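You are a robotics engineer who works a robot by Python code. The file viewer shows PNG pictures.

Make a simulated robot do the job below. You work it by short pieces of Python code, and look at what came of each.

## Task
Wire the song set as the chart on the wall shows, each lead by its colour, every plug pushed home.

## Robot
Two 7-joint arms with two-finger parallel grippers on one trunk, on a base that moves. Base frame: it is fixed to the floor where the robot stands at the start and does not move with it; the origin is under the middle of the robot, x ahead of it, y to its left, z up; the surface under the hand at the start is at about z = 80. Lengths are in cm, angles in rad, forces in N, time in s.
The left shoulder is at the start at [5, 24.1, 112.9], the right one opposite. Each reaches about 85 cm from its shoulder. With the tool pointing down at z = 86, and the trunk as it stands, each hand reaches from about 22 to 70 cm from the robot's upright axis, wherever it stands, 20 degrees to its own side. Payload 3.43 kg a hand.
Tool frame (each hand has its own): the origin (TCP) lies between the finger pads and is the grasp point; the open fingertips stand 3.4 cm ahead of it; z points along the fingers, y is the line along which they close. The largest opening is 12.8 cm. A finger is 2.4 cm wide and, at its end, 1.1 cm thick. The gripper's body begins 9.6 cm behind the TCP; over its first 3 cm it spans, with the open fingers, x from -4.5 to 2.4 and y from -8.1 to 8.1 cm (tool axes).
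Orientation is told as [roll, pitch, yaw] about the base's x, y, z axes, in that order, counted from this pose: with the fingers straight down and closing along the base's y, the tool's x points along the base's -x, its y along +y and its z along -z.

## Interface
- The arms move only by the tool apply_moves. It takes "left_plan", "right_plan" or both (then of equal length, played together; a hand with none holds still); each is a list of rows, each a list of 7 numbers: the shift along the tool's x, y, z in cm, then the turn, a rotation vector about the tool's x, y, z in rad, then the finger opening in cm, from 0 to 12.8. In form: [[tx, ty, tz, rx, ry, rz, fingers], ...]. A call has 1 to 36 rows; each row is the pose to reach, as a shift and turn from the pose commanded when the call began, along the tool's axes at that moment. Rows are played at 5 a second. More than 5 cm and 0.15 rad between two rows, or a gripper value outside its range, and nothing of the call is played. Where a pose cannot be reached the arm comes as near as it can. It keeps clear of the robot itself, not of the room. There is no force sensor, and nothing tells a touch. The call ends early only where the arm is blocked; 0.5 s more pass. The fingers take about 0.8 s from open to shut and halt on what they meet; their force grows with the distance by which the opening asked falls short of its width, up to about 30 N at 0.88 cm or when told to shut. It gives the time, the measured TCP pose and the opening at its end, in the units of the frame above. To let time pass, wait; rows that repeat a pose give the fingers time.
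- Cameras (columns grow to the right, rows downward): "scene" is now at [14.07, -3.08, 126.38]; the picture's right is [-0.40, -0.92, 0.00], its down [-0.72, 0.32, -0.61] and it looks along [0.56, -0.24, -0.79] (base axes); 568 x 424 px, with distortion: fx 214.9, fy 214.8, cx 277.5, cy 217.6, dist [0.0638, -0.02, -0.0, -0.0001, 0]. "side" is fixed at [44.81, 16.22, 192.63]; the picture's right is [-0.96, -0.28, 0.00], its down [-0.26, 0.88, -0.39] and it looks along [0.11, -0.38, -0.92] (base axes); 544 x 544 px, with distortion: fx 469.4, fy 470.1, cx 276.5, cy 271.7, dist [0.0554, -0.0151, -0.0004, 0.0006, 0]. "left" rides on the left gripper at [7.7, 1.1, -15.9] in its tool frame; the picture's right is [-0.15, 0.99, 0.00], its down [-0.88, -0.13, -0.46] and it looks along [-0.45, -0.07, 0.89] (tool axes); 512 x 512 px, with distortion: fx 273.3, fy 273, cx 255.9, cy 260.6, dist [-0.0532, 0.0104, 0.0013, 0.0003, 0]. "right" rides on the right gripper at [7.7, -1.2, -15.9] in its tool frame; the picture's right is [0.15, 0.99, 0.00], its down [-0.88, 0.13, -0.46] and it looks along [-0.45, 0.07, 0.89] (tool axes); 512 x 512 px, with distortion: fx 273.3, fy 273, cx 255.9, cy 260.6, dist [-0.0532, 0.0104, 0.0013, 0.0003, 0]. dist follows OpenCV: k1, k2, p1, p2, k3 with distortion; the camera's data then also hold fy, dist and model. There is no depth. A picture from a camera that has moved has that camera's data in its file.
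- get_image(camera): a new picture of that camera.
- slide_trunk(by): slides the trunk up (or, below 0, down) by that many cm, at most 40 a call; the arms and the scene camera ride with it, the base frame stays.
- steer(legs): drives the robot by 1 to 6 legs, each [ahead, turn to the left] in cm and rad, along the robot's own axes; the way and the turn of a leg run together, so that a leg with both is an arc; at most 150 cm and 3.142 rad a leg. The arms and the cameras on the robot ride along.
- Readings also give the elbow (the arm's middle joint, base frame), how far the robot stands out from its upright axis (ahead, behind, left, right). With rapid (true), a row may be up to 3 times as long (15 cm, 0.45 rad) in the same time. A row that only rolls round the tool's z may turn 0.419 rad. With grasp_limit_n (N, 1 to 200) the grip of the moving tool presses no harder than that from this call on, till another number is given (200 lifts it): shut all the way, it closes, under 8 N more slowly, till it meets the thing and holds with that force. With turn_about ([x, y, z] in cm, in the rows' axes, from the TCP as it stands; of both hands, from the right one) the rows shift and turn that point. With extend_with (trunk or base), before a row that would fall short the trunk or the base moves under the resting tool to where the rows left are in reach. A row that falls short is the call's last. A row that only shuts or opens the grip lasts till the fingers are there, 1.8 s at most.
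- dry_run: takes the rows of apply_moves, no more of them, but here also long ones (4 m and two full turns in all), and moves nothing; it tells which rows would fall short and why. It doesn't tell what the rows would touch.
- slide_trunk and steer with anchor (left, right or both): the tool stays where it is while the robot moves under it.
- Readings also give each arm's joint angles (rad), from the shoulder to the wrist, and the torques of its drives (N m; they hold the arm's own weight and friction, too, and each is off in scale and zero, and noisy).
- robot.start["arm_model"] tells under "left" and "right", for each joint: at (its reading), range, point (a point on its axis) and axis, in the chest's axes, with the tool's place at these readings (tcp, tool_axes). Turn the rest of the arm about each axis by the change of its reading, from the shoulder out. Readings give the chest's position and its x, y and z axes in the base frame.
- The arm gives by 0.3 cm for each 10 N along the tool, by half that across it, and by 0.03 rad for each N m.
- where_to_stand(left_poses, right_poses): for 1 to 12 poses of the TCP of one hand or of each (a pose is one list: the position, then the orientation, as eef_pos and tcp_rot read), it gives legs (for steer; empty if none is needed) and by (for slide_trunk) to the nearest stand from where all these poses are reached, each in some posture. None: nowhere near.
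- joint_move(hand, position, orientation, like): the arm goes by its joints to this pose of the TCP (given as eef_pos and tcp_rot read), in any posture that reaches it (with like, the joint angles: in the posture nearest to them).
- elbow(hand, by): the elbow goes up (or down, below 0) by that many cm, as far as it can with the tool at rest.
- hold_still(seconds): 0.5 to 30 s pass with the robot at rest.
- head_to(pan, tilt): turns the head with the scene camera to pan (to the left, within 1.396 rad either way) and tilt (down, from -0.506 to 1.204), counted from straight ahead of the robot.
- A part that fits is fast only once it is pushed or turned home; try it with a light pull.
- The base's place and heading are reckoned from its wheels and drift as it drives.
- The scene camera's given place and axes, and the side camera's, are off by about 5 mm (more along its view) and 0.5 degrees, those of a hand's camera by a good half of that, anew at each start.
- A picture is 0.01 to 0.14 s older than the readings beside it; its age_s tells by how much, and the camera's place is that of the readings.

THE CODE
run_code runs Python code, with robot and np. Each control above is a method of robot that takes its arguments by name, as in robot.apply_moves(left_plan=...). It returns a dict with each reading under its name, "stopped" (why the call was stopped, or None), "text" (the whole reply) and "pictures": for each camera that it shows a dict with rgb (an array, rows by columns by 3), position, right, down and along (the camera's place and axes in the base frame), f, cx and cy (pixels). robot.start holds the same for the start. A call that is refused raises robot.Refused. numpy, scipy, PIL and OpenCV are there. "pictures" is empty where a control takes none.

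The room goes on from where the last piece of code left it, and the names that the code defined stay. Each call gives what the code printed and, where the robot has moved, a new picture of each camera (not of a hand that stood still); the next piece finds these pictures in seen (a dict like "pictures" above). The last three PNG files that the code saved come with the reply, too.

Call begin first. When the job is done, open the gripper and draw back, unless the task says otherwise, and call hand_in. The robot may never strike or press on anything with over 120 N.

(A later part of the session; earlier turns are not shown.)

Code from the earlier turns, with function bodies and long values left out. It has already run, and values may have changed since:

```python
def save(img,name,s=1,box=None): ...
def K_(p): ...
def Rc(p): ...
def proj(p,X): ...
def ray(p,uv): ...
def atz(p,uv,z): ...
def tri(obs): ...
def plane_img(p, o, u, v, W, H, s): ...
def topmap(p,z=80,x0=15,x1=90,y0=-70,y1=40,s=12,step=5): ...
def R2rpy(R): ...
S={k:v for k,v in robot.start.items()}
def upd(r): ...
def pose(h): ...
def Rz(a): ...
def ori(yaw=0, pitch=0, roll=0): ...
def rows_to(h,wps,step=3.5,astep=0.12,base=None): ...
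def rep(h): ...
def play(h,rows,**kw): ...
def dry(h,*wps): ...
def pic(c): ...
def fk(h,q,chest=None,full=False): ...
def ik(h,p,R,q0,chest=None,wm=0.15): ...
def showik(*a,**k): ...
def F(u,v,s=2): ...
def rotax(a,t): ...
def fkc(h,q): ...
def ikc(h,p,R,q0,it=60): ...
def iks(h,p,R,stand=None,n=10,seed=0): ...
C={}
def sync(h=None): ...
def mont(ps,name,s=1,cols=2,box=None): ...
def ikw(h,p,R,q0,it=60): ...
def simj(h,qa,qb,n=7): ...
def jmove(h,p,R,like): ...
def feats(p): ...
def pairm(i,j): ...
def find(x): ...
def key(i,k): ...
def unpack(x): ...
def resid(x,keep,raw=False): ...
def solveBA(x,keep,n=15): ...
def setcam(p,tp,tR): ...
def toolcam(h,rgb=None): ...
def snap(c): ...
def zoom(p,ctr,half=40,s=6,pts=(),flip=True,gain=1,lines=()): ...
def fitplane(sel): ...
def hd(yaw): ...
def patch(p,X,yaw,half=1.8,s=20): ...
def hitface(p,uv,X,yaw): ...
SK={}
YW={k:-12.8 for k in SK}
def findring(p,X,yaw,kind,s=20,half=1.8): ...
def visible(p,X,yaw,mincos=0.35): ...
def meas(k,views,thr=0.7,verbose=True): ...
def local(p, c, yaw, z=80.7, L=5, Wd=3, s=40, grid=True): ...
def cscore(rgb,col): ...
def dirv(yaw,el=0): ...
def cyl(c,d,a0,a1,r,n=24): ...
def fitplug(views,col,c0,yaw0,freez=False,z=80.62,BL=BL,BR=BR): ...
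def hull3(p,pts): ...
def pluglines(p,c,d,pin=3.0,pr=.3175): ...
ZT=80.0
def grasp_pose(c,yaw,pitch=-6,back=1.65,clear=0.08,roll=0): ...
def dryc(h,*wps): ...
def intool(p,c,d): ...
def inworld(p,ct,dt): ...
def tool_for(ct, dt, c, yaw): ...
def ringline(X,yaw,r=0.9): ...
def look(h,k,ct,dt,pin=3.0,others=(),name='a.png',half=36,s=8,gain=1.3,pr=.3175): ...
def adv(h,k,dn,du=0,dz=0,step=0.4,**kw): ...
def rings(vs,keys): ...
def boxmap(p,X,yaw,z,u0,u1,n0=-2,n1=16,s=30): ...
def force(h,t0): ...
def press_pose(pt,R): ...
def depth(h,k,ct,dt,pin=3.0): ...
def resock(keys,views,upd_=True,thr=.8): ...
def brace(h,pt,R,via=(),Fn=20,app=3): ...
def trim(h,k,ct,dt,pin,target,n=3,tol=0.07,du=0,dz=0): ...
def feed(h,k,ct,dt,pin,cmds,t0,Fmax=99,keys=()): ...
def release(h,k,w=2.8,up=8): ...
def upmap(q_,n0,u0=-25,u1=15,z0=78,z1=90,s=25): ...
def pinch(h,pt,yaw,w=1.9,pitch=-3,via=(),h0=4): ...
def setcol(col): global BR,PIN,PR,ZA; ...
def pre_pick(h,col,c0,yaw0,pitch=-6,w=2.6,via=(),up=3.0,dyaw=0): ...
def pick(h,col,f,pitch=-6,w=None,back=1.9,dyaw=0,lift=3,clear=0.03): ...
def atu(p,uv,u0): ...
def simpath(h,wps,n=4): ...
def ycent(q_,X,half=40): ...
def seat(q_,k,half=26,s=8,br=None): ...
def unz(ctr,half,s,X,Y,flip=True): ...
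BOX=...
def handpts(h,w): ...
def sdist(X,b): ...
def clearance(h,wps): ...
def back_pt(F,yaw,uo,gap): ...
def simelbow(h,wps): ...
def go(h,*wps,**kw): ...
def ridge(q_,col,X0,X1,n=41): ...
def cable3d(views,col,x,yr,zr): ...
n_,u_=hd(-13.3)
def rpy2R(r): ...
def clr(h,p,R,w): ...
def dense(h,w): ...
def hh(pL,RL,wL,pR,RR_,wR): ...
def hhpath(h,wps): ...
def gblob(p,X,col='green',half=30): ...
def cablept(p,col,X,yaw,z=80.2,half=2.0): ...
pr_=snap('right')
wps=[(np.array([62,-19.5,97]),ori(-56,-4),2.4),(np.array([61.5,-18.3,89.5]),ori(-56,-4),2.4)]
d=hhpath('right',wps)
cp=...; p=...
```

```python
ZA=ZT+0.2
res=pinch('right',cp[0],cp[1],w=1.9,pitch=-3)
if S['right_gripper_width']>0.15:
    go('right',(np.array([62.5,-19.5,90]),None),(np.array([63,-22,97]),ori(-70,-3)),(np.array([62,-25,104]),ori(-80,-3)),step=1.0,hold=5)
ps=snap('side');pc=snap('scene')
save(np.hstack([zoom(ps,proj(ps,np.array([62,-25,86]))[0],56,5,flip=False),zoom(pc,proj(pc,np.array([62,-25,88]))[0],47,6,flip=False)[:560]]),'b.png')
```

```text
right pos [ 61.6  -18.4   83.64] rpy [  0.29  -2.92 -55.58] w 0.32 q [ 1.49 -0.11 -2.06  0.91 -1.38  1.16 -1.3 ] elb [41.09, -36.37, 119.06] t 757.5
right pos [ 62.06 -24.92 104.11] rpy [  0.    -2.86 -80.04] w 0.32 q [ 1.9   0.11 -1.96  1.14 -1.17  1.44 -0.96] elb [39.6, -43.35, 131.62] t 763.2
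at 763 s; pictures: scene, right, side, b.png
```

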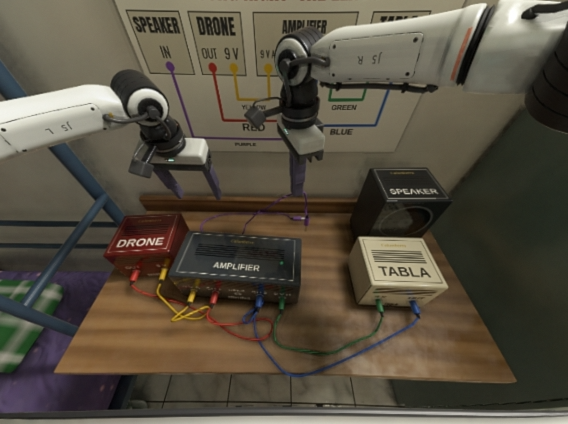

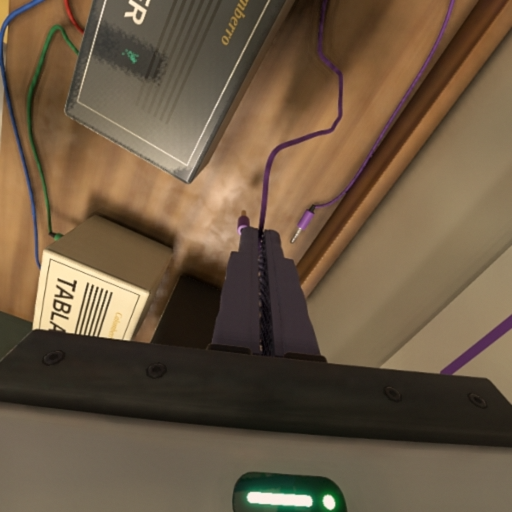

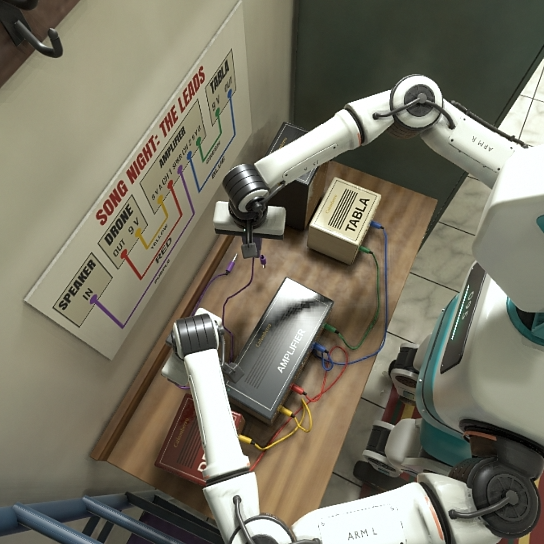

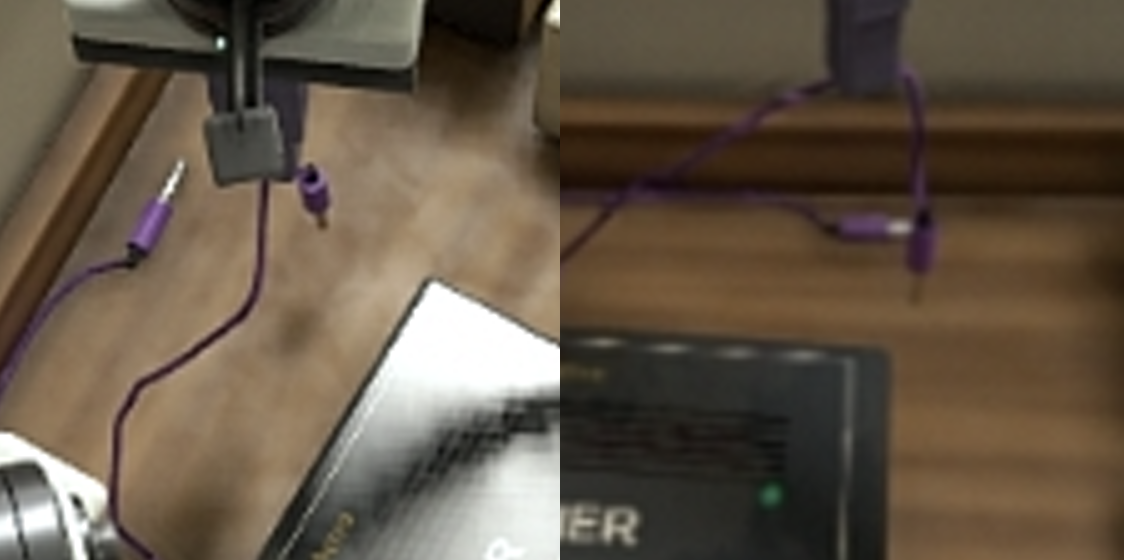

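```python
X=np.array([61,-27.5,90.]);Xp=tri([(ps,np.array(proj(ps,np.array([62,-25,86]))[0].round())+[(316-280)/5,(188-280)/5]),(pc,np.array(proj(pc,np.array([62,-25,88]))[0].round())+[(922-560-282)/6,(245-282)/6])])[0];print(Xp)
dz=Xp[2]-4.4-80-0.0
go('right',(np.array([62.5,-30,104]),None),step=.7,hold=5,quiet=True)
go('right',(np.array([62.5,-30.5,104.1-dz-0.2]),None),step=.7,hold=2,quiet=True)
z0=C['right'][0][2];print(z0)
go('right',(np.array([63,-26,z0-1.5]),None),(np.array([63.5,-22,z0-6]),None),(np.array([64,-18.5,87]),None),(np.array([64,-17.5,84.3]),None),step=1.0,hold=2,quiet=True)
go('right',(None,None,2.2),hold=1,quiet=True)
go('right',(np.array([64,-18,92]),None),(np.array([63,-26,95]),ori(-80,-6),6),hold=3,quiet=True);p=snap('right')
save(topmap(p,80.5,52,78,-44,-10,s=28,step=2),'b.png')
```

```text
[ 60.9485 -28.2496  91.1362]
97.16383131720913
at 778 s; pictures: scene, right, side, b.png
```

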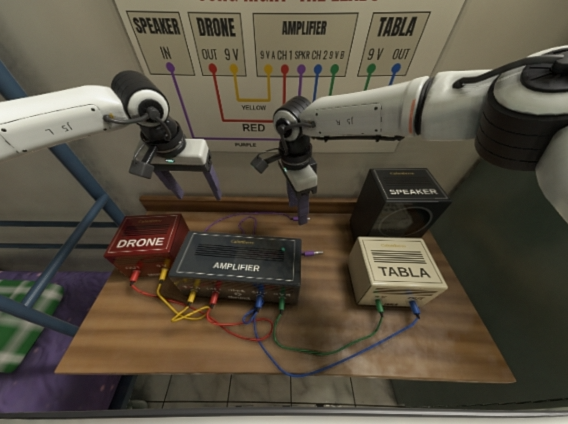

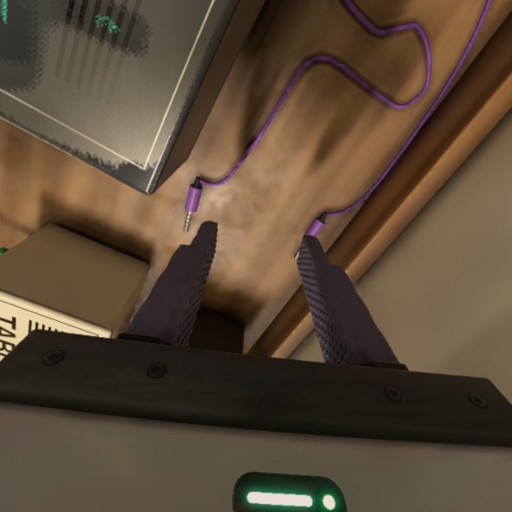

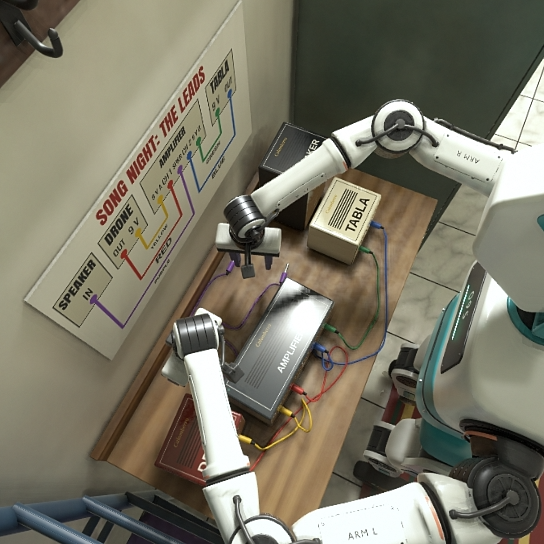

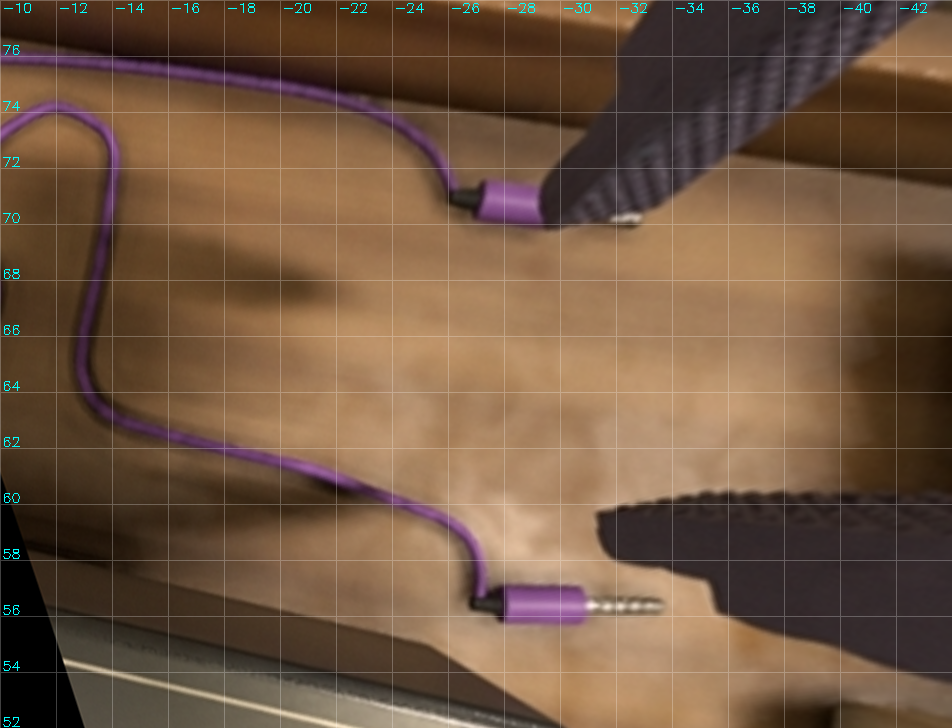

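```python
f,p=pre_pick('right','purple',[56.4,-30.8],-90,pitch=-6,w=2.5,via=[(np.array([57,-29.5,96]),ori(-90,-6),2.5)])
save(zoom(p,proj(p,f[0])[0],42,7,lines=pluglines(p,f[0],dirv(f[1]),PIN,PR)),'b.png')
if f[2]<0.22 and np.linalg.norm(f[0][:2]-[56.4,-30.8])<0.8:
    ct,dt=pick('right','purple',f,-6,back=1.8,clear=0)
```

```text
fit (array([ 56.4897, -30.8586,  80.73  ]), np.float64(-91.33780764084547), np.float64(0.201), 1)
right pos [ 56.71 -28.74  86.59] rpy [ -0.29  -5.96 -91.21] w 1.25 q [ 1.69  0.2  -2.17  1.4  -1.39  1.12 -0.56] elb [40.32, -46.25, 125.11] t 784.2
in hand [-1.698  -0.0136  3.1382] [-0.9946 -0.0019  0.1039] tcp z 0.08782473607880092
at 784 s; pictures: scene, right, side, b.png, a.png
```

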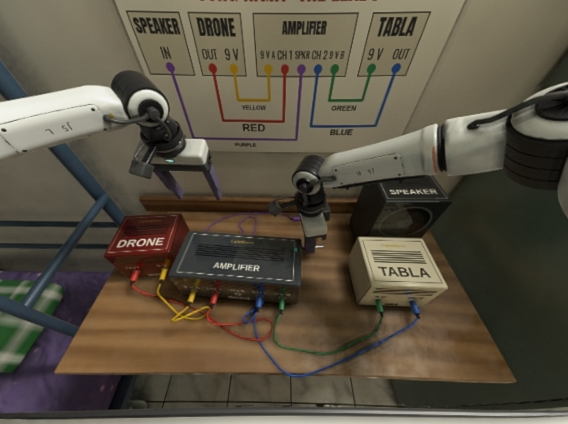

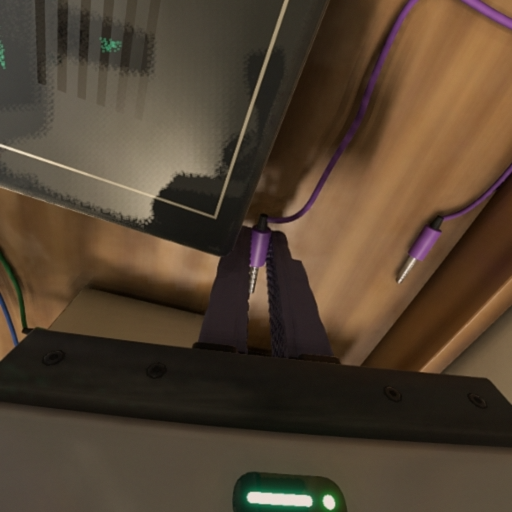

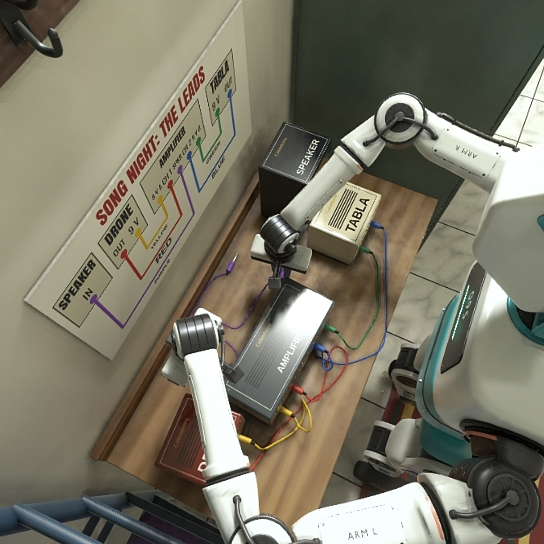

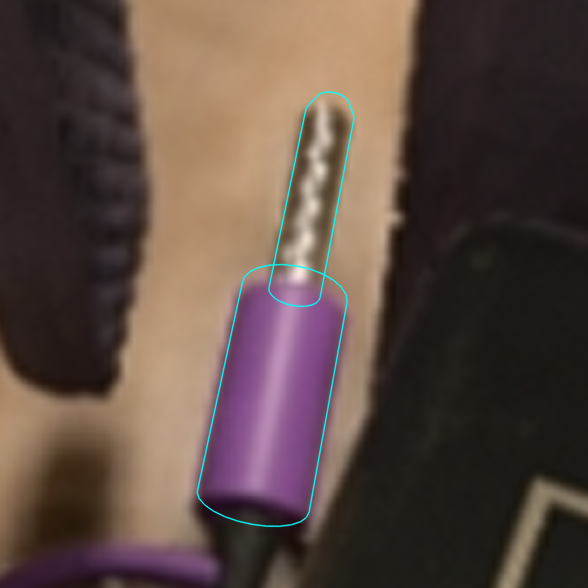

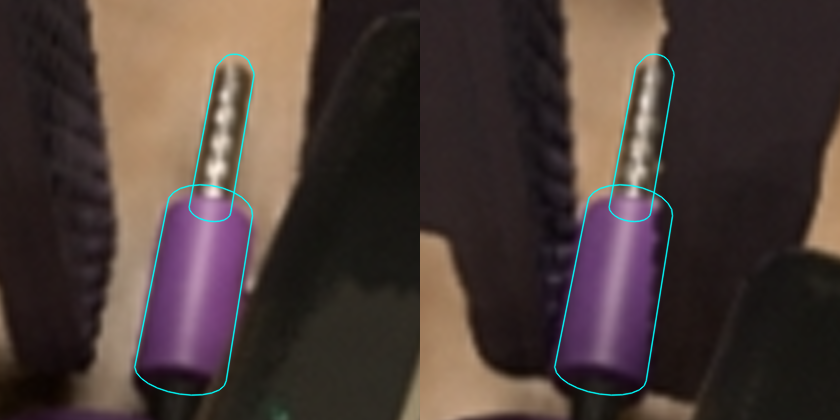

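```python
ct=np.array([-1.62,0,3.05])
go('right',(np.array([56.2,-31.3,86.7]),ori(-85,-6)),step=1,quiet=True)
r=upd(robot.steer(legs=[[-6.5,0]]));sync();print(r['stopped'],S['robot x, y, heading'])
go('right',(np.array([43,-30.3,87]),ori(-75,-6)),(np.array([35,-29,88]),ori(-70,-6)),(np.array([30,-26,90]),ori(-55,-6)),step=1.2)
ps=snap('side')
save(zoom(ps,proj(ps,np.array([55,-18,82]))[0],110,4,flip=False),'b.png')
```

```text
None [2.38, -12.37, -0.139]
right pos [ 29.96 -25.86  89.94] rpy [  0.06  -5.84 -55.06] w 1.25 q [ 1.88  0.31 -2.2   2.27 -1.73  1.07 -0.39] elb [31.26, -48.41, 130.61] t 790.9
at 791 s; pictures: scene, right, left, side, b.png
```

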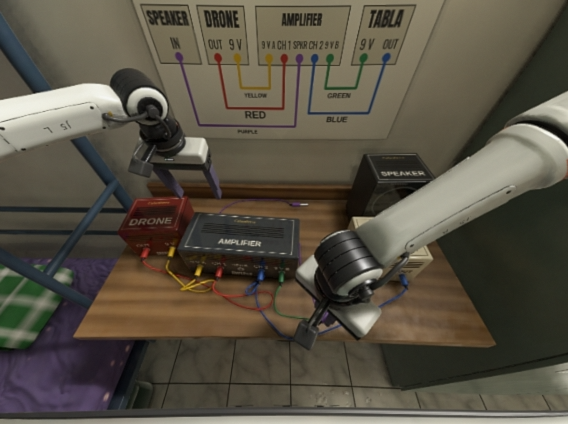

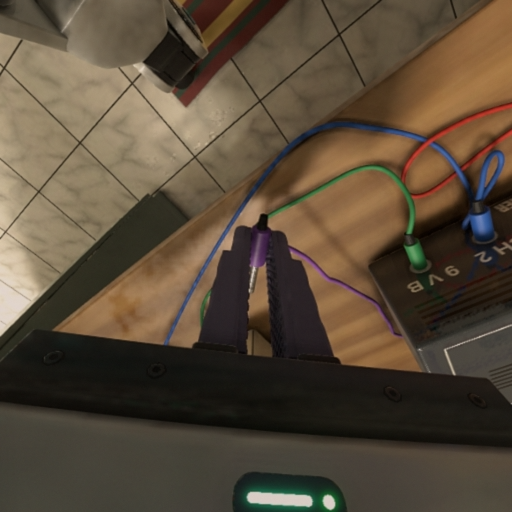

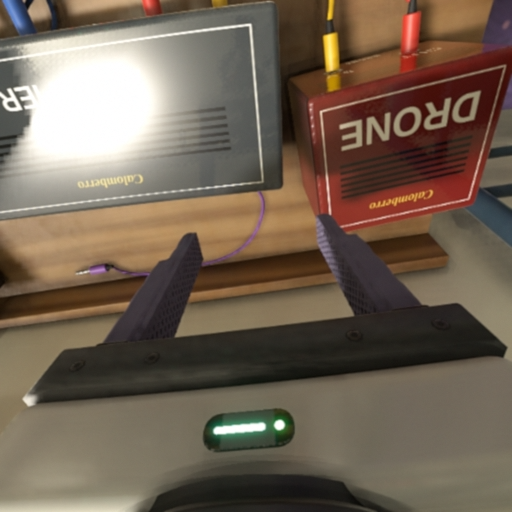

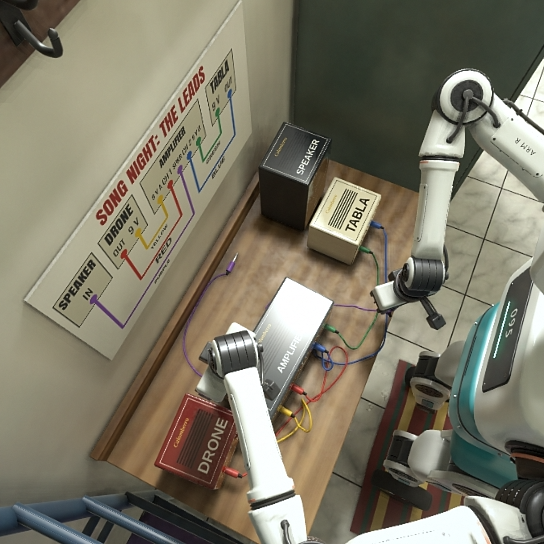

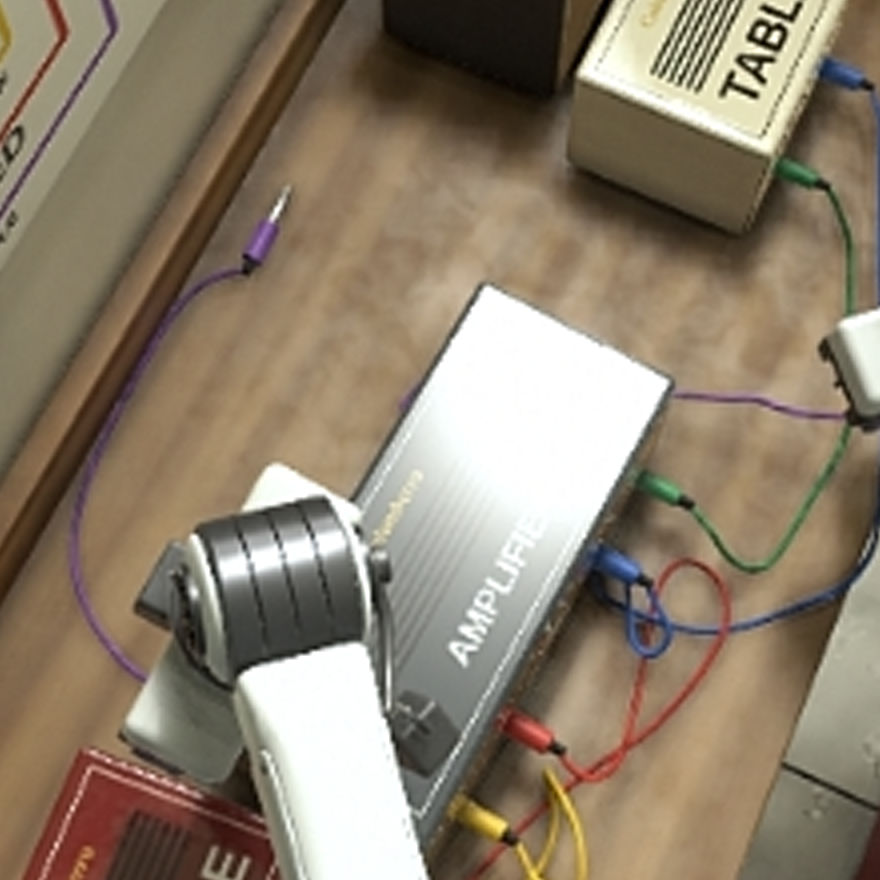

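```python
pp,RR=tool_for(ct,dt,SK['SPKR']-(PIN+1.3)*n_,YW['SPKR']);print(pp)
wps=[(np.array([31,-26,101]),ori(-45,-6)),(np.array([32,-17,103]),ori(-25,-6)),(np.array([33,-8,100]),ori(-13,-6))]
w2=[(np.array([34,-6,93]),RR),(pp-2*n_+[0,0,1.5],RR)]
print(dryc('right',*wps,*w2),hhpath('right',wps+w2+[(pp,RR)]))
go('right',*wps,step=1.3,quiet=True)
ps=snap('side')
go('right',*w2,step=1.2,hold=2)
ps2=snap('side')
save(np.hstack([zoom(q_,proj(q_,np.array([48,-18,82]))[0],90,3,flip=False) for q_ in(ps,ps2)]),'b.png')
```

```text
[39.7864 -6.7379 86.8654]
every row is in reach 6.9
right pos [37.92 -6.16 88.28] rpy [  0.34  -5.96 -13.35] w 1.25 q [ 1.74 -0.24 -2.07  1.59 -1.5   1.06 -1.25] elb [34.2, -31.71, 127.25] t 799.7
at 800 s; pictures: scene, right, side, b.png
```

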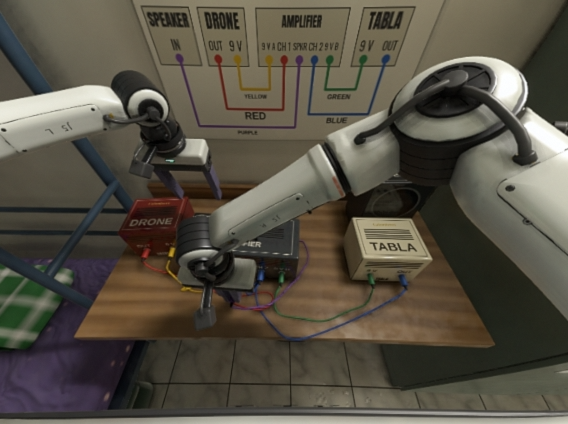

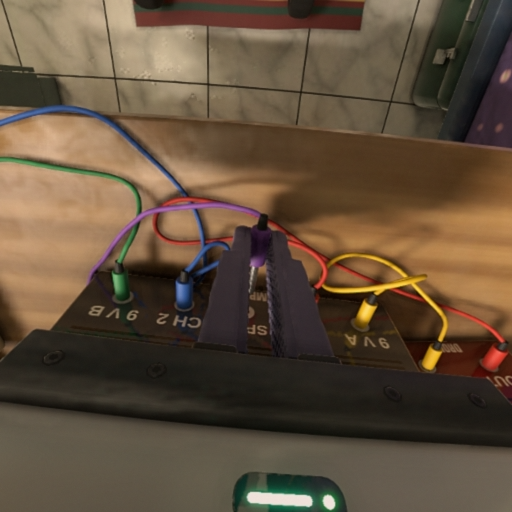

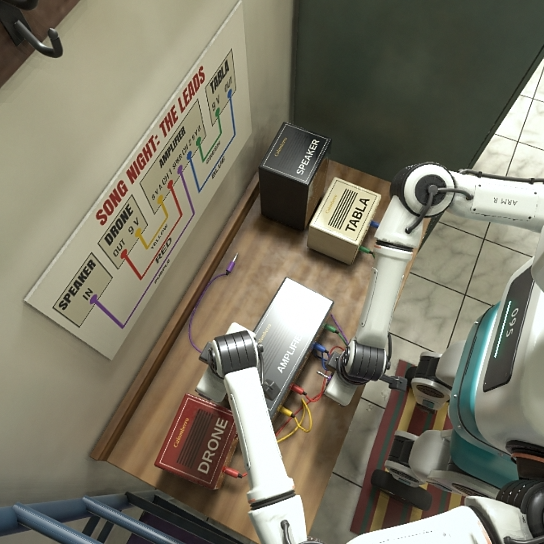

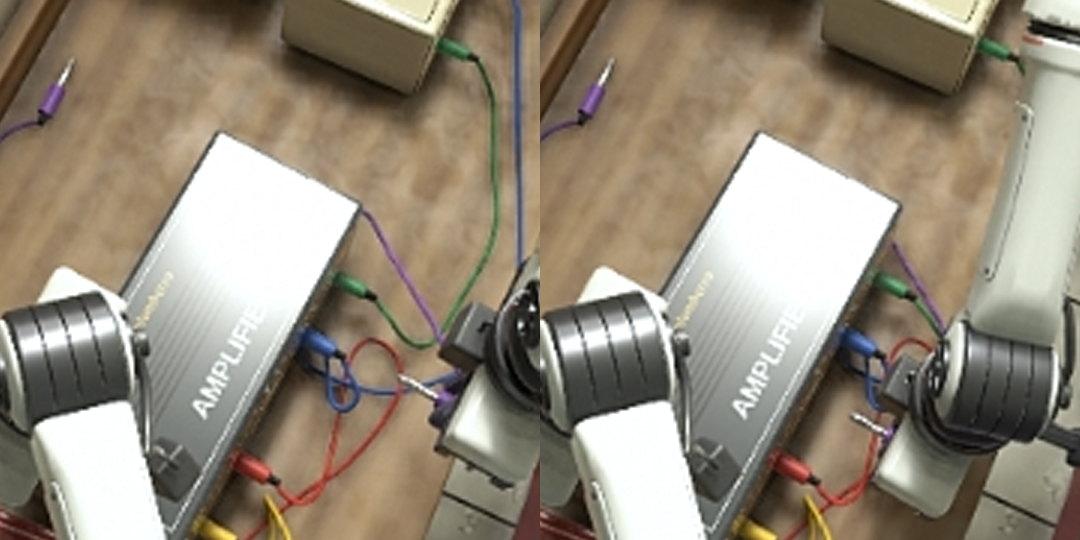

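```python
go('right',(pp,RR),step=1,quiet=True)
p=trim('right','SPKR',ct,dt,PIN,-0.9)
vs=look('right','SPKR',ct,dt,PIN,pr=PR,half=44,s=7,gain=1.5)
resock(['B','CH2'],vs,upd_=False) if False else None
for a,b,yw,pi,rl in((9.5,3,-13,-5,-22),(10,4,-25,-5,-20),(10,5,-20,0,-20),(10.5,3,-25,0,-18)):
    ptb=np.r_[SK['SPKR'][:2],91.55]+a*n_+b*u_;Rb=ori(yw,pi,rl);pb=press_pose(ptb,Rb)
    via=[(pb+[1,1,4],Rb,0)];E=simelbow('left',via+[(pb,Rb,0)])
    print(a,b,yw,pi,rl,'hh %.1f'%hh(pb,Rb,0,C['right'][0]+4*n_,C['right'][1],1.3),hhpath('left',via),clr('left',pb,Rb,0),[round(sdist(E[:,0],BOX[k]).min(),1) for k in('bunk','ladder')],dryc('left',*via,(pb,Rb))[:90])
```

```text
trim [-0.92 -0.18  0.01] -0.9
tip-socket n,u,z [-0.92 -0.18  0.01] axis u,z deg [-0. -0.]
9.5 3 -13 -5 -22 hh 3.1 6.1 {'amp': -0.04} [np.float64(17.0), np.float64(13.0)] every row is in reach
10 4 -25 -5 -20 hh 4.6 7.4 {'amp': -0.03} [np.float64(17.1), np.float64(13.0)] every row is in reach
10 5 -20 0 -20 hh 5.5 7.6 {'amp': -0.03} [np.float64(17.3), np.float64(13.1)] every row is in reach
10.5 3 -25 0 -18 hh 4.9 7.4 {'amp': -0.03} [np.float64(17.7), np.float64(13.3)] every row is in reach
at 803 s; pictures: scene, right, side, a.png
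```

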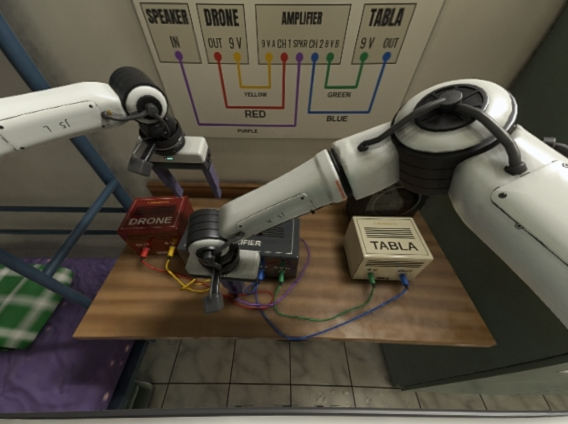

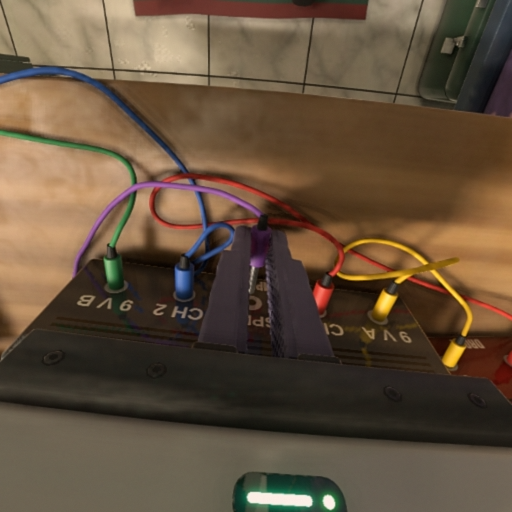

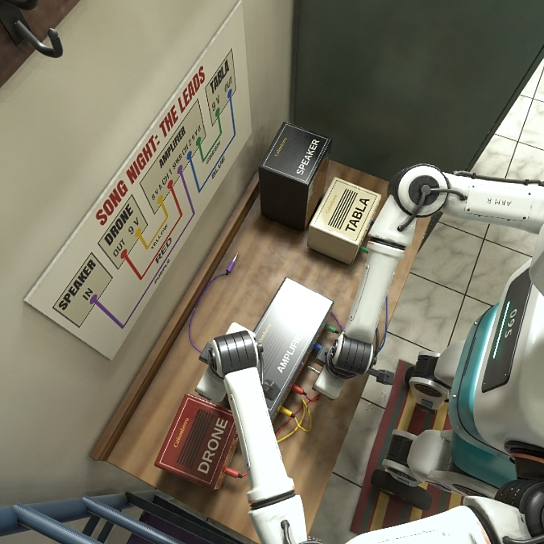

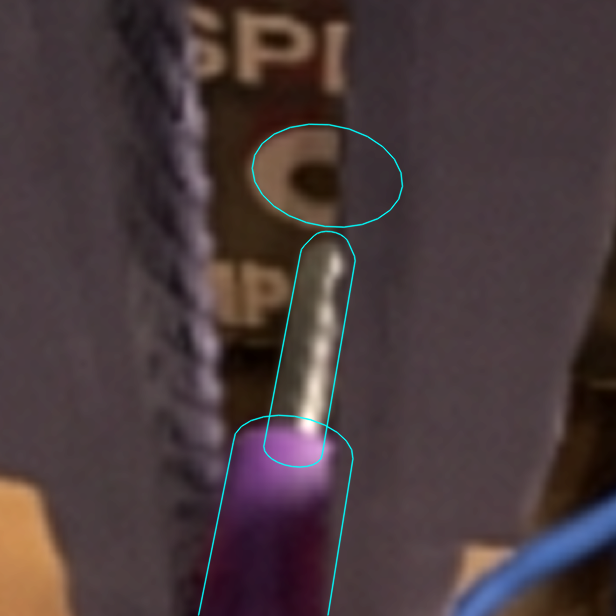

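```python
a,b,yw,pi,rl=10,3,-20,-3,-20
ptb=np.r_[SK['SPKR'][:2],91.55]+a*n_+b*u_;Rb=ori(yw,pi,rl);pb=press_pose(ptb,Rb)
BRC=brace('left',ptb,Rb,via=[(pb+[1,1,4],Rb,0)],Fn=24)
p=trim('right','SPKR',ct,dt,PIN,-0.35,n=4,du=0.03)
tq0=np.array(S['right_joint torques'])
ok=feed('right','SPKR',ct,dt,PIN,[0.15,0.5,0.9,1.3],tq0,Fmax=5.5)
vs=look('right','SPKR',ct,dt,PIN,pr=PR,half=36,s=8,gain=1.6,others=['left'])
```

```text
left pos [56.76 -6.41 98.06] rpy [-20.    -2.98 -20.  ] w 0.0 q [ 1.46  0.65 -1.47  1.44 -1.39  1.37 -2.6 ] elb [38.52, 24.4, 119.65] t 805.3
brace cmd dz -1.2 at [0.2  0.08 0.01] F [  3.2  -5.  -21.1]
trim [-0.45  0.02  0.06] -0.35
cmd 0.15 at [ 0.27 -0.01 -0.01] Fn 0.1 Fu 0.2 Fz 0.0 box []
cmd 0.50 at [ 0.42  0.06 -0.  ] Fn 1.6 Fu 0.5 Fz -0.5 box []
cmd 0.90 at [0.97 0.12 0.07] Fn 0.3 Fu 0.7 Fz -0.2 box []
cmd 1.30 at [1.25 0.07 0.04] Fn 2.5 Fu 0.5 Fz 0.1 box []
tip-socket n,u,z [1.25 0.07 0.04] axis u,z deg [-0.1 -0.1]
at 814 s; pictures: scene, right, left, side, a.png
```

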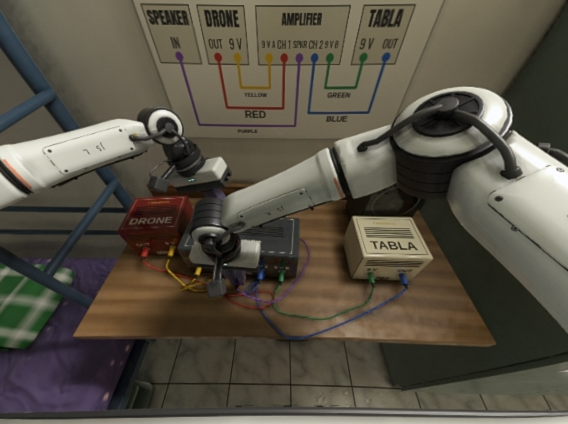

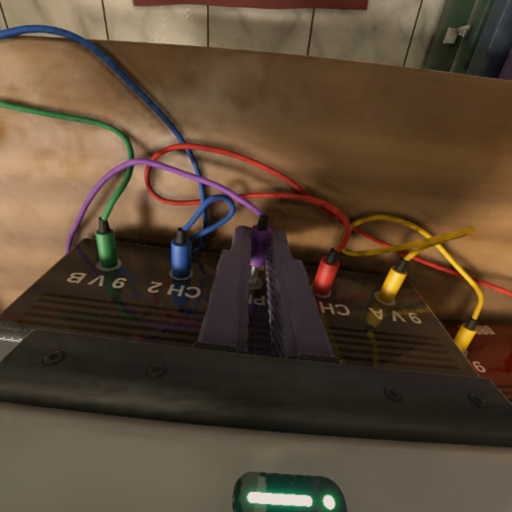

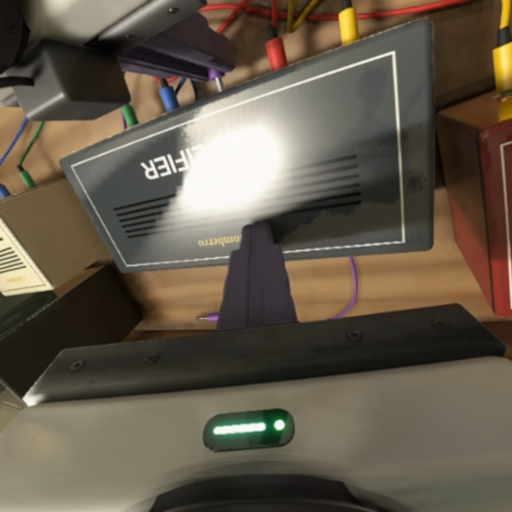

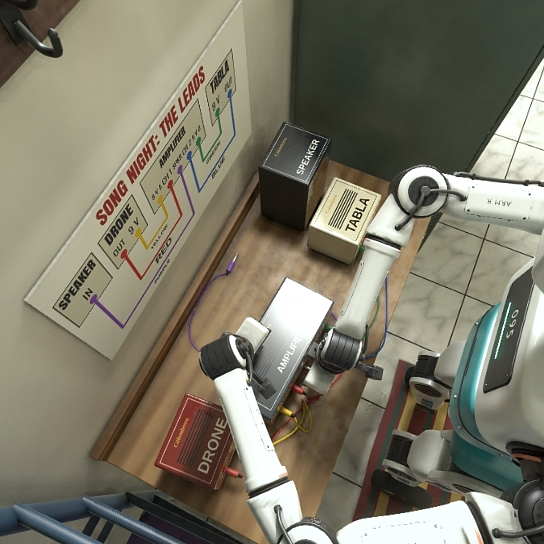

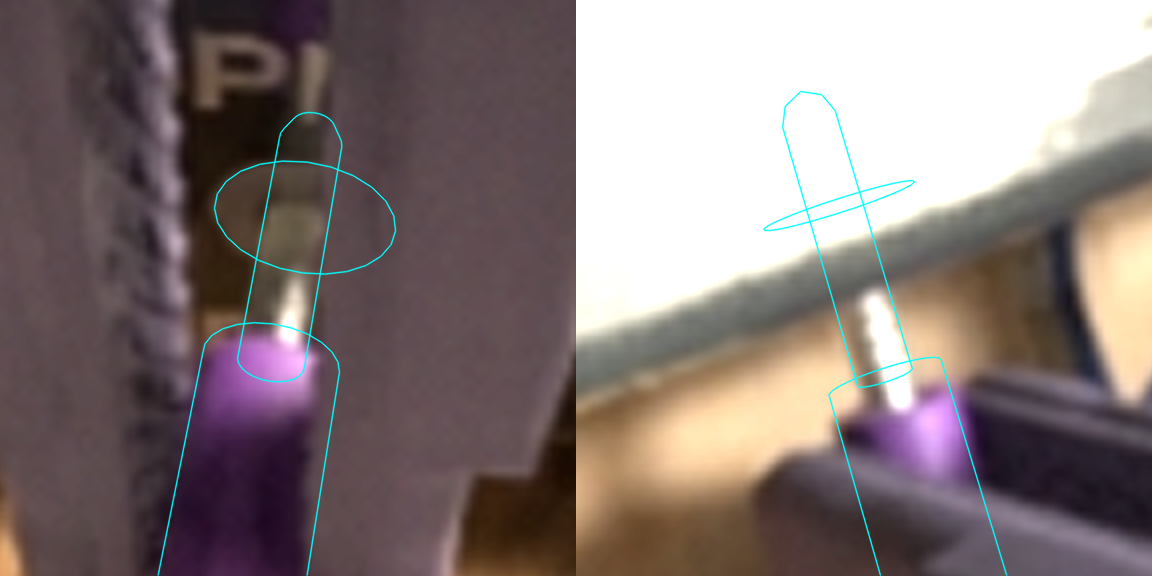

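```python
ok=feed('right','SPKR',ct,dt,PIN,[2.0,2.6,3.1,3.5,3.9,4.25,4.5],tq0,Fmax=18.5)
vs=look('right','SPKR',ct,dt,PIN,pr=PR,half=36,s=8,gain=1.8,others=['left'],name='b.png')
p,e,cc=depth('right','SPKR',ct,dt,PIN)
if e[0]>2.85:
    feed('right','SPKR',ct,dt,PIN,[3.5,2.7,3.2],tq0,Fmax=30)
    release('right','SPKR',w=2.8,up=8)
    go('left',(BRC[0]+[0,0,4],None),step=1.5,check=False,quiet=True)
    pr_=snap('right');pl=snap('left')
    save(np.hstack([seat(pr_,k,half=30) for k in('CH1','SPKR','CH2')]),'a.png')
```

```text
cmd 2.00 at [1.93 0.03 0.06] Fn 3.7 Fu 0.3 Fz 1.0 box []
cmd 2.60 at [ 2.05 -0.04  0.01] Fn 9.0 Fu 2.1 Fz -1.3 box []
cmd 3.10 at [ 2.46  0.02 -0.03] Fn 10.0 Fu 1.9 Fz -1.4 box []
cmd 3.50 at [2.95 0.06 0.04] Fn 9.8 Fu 2.6 Fz -1.3 box []
cmd 3.90 at [ 3.08  0.02 -0.01] Fn 13.1 Fu 3.0 Fz -1.3 box []
cmd 4.25 at [ 3.1   0.09 -0.08] Fn 19.6 Fu 4.9 Fz -2.2 box []
tip-socket n,u,z [ 3.1   0.09 -0.08] axis u,z deg [ 0.  -1.1]
cmd 3.50 at [3.1  0.02 0.01] Fn 6.6 Fu 1.3 Fz 0.3 box []
cmd 2.70 at [3.2  0.12 0.09] Fn -5.4 Fu -0.1 Fz 2.3 box []
cmd 3.20 at [3.16 0.11 0.07] Fn 1.4 Fu -0.1 Fz 3.3 box []
at 824 s; pictures: scene, right, left, side, b.png, a.png
```

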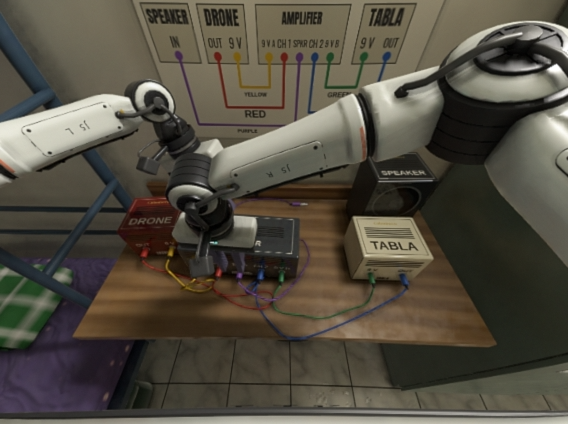

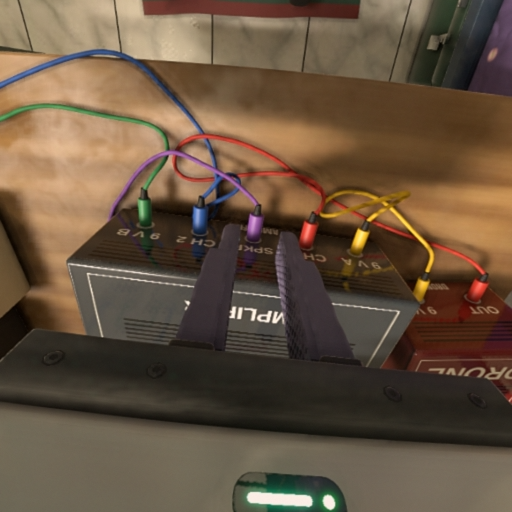

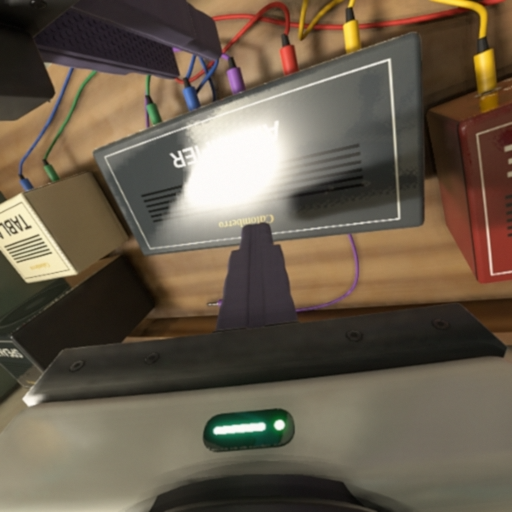

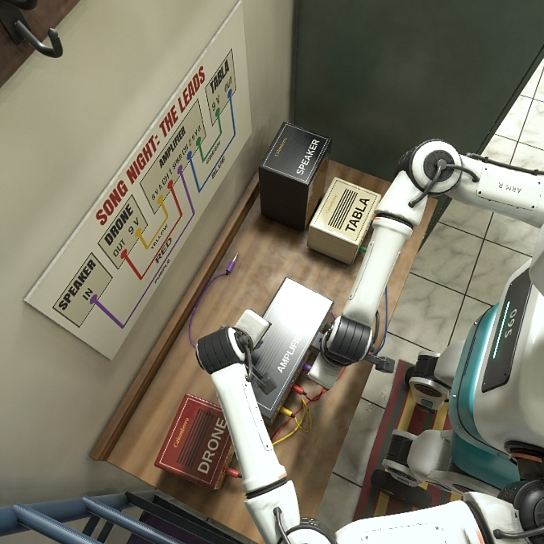

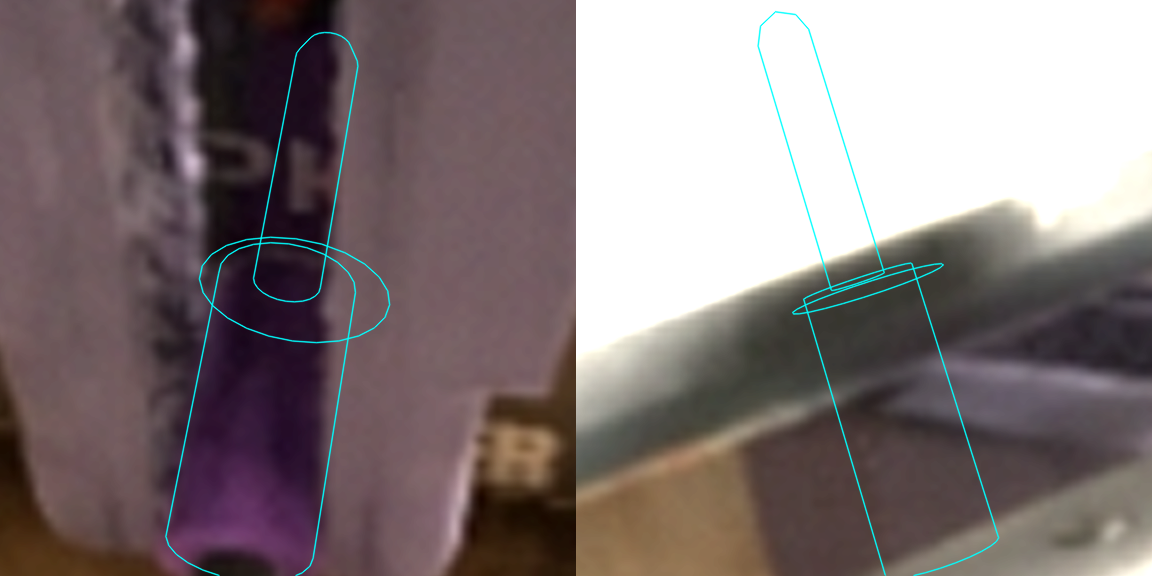

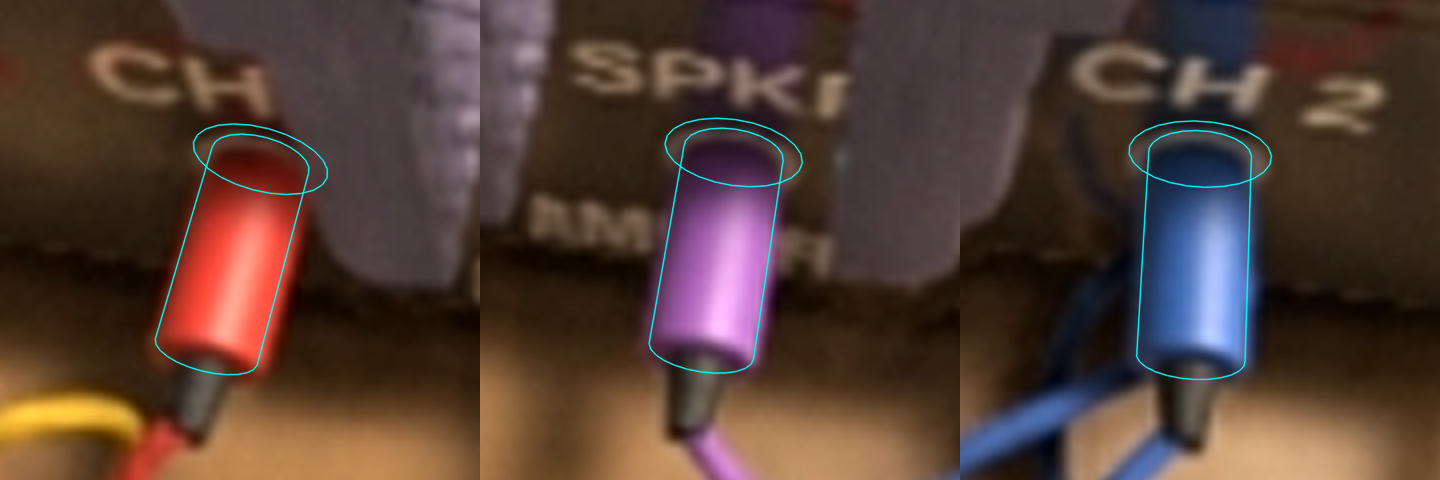

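```python
go('left',(np.array([61.5,0,100]),ori(-10,-14,0),3),quiet=True)
go('right',(np.array([41,-14,99]),None),(np.array([50,-28,100]),ori(-50,-8),7),quiet=True)
r=upd(robot.steer(legs=[[6.5,0]]));sync();print(r['stopped'],S['robot x, y, heading'],S['left_elbow'])
go('right',(np.array([64,-24,97]),ori(-70,-4),7),quiet=True);v1=snap('right')
save(topmap(v1,80.5,52,80,-44,-4,s=26,step=2),'a.png')
go('right',(np.array([56.5,-30.5,97]),ori(-80,-10),7),(np.array([54,-33,89]),ori(-80,-22),7),quiet=True);v2=snap('right')
save(zoom(v2,proj(v2,np.array([54.3,-50,86]))[0],60,7,gain=2.2),'b.png')
```

```text
None [8.9, -13.28, -0.142] [44.82, 24.23, 122.56]
at 833 s; pictures: scene, right, left, side, a.png, b.png
```

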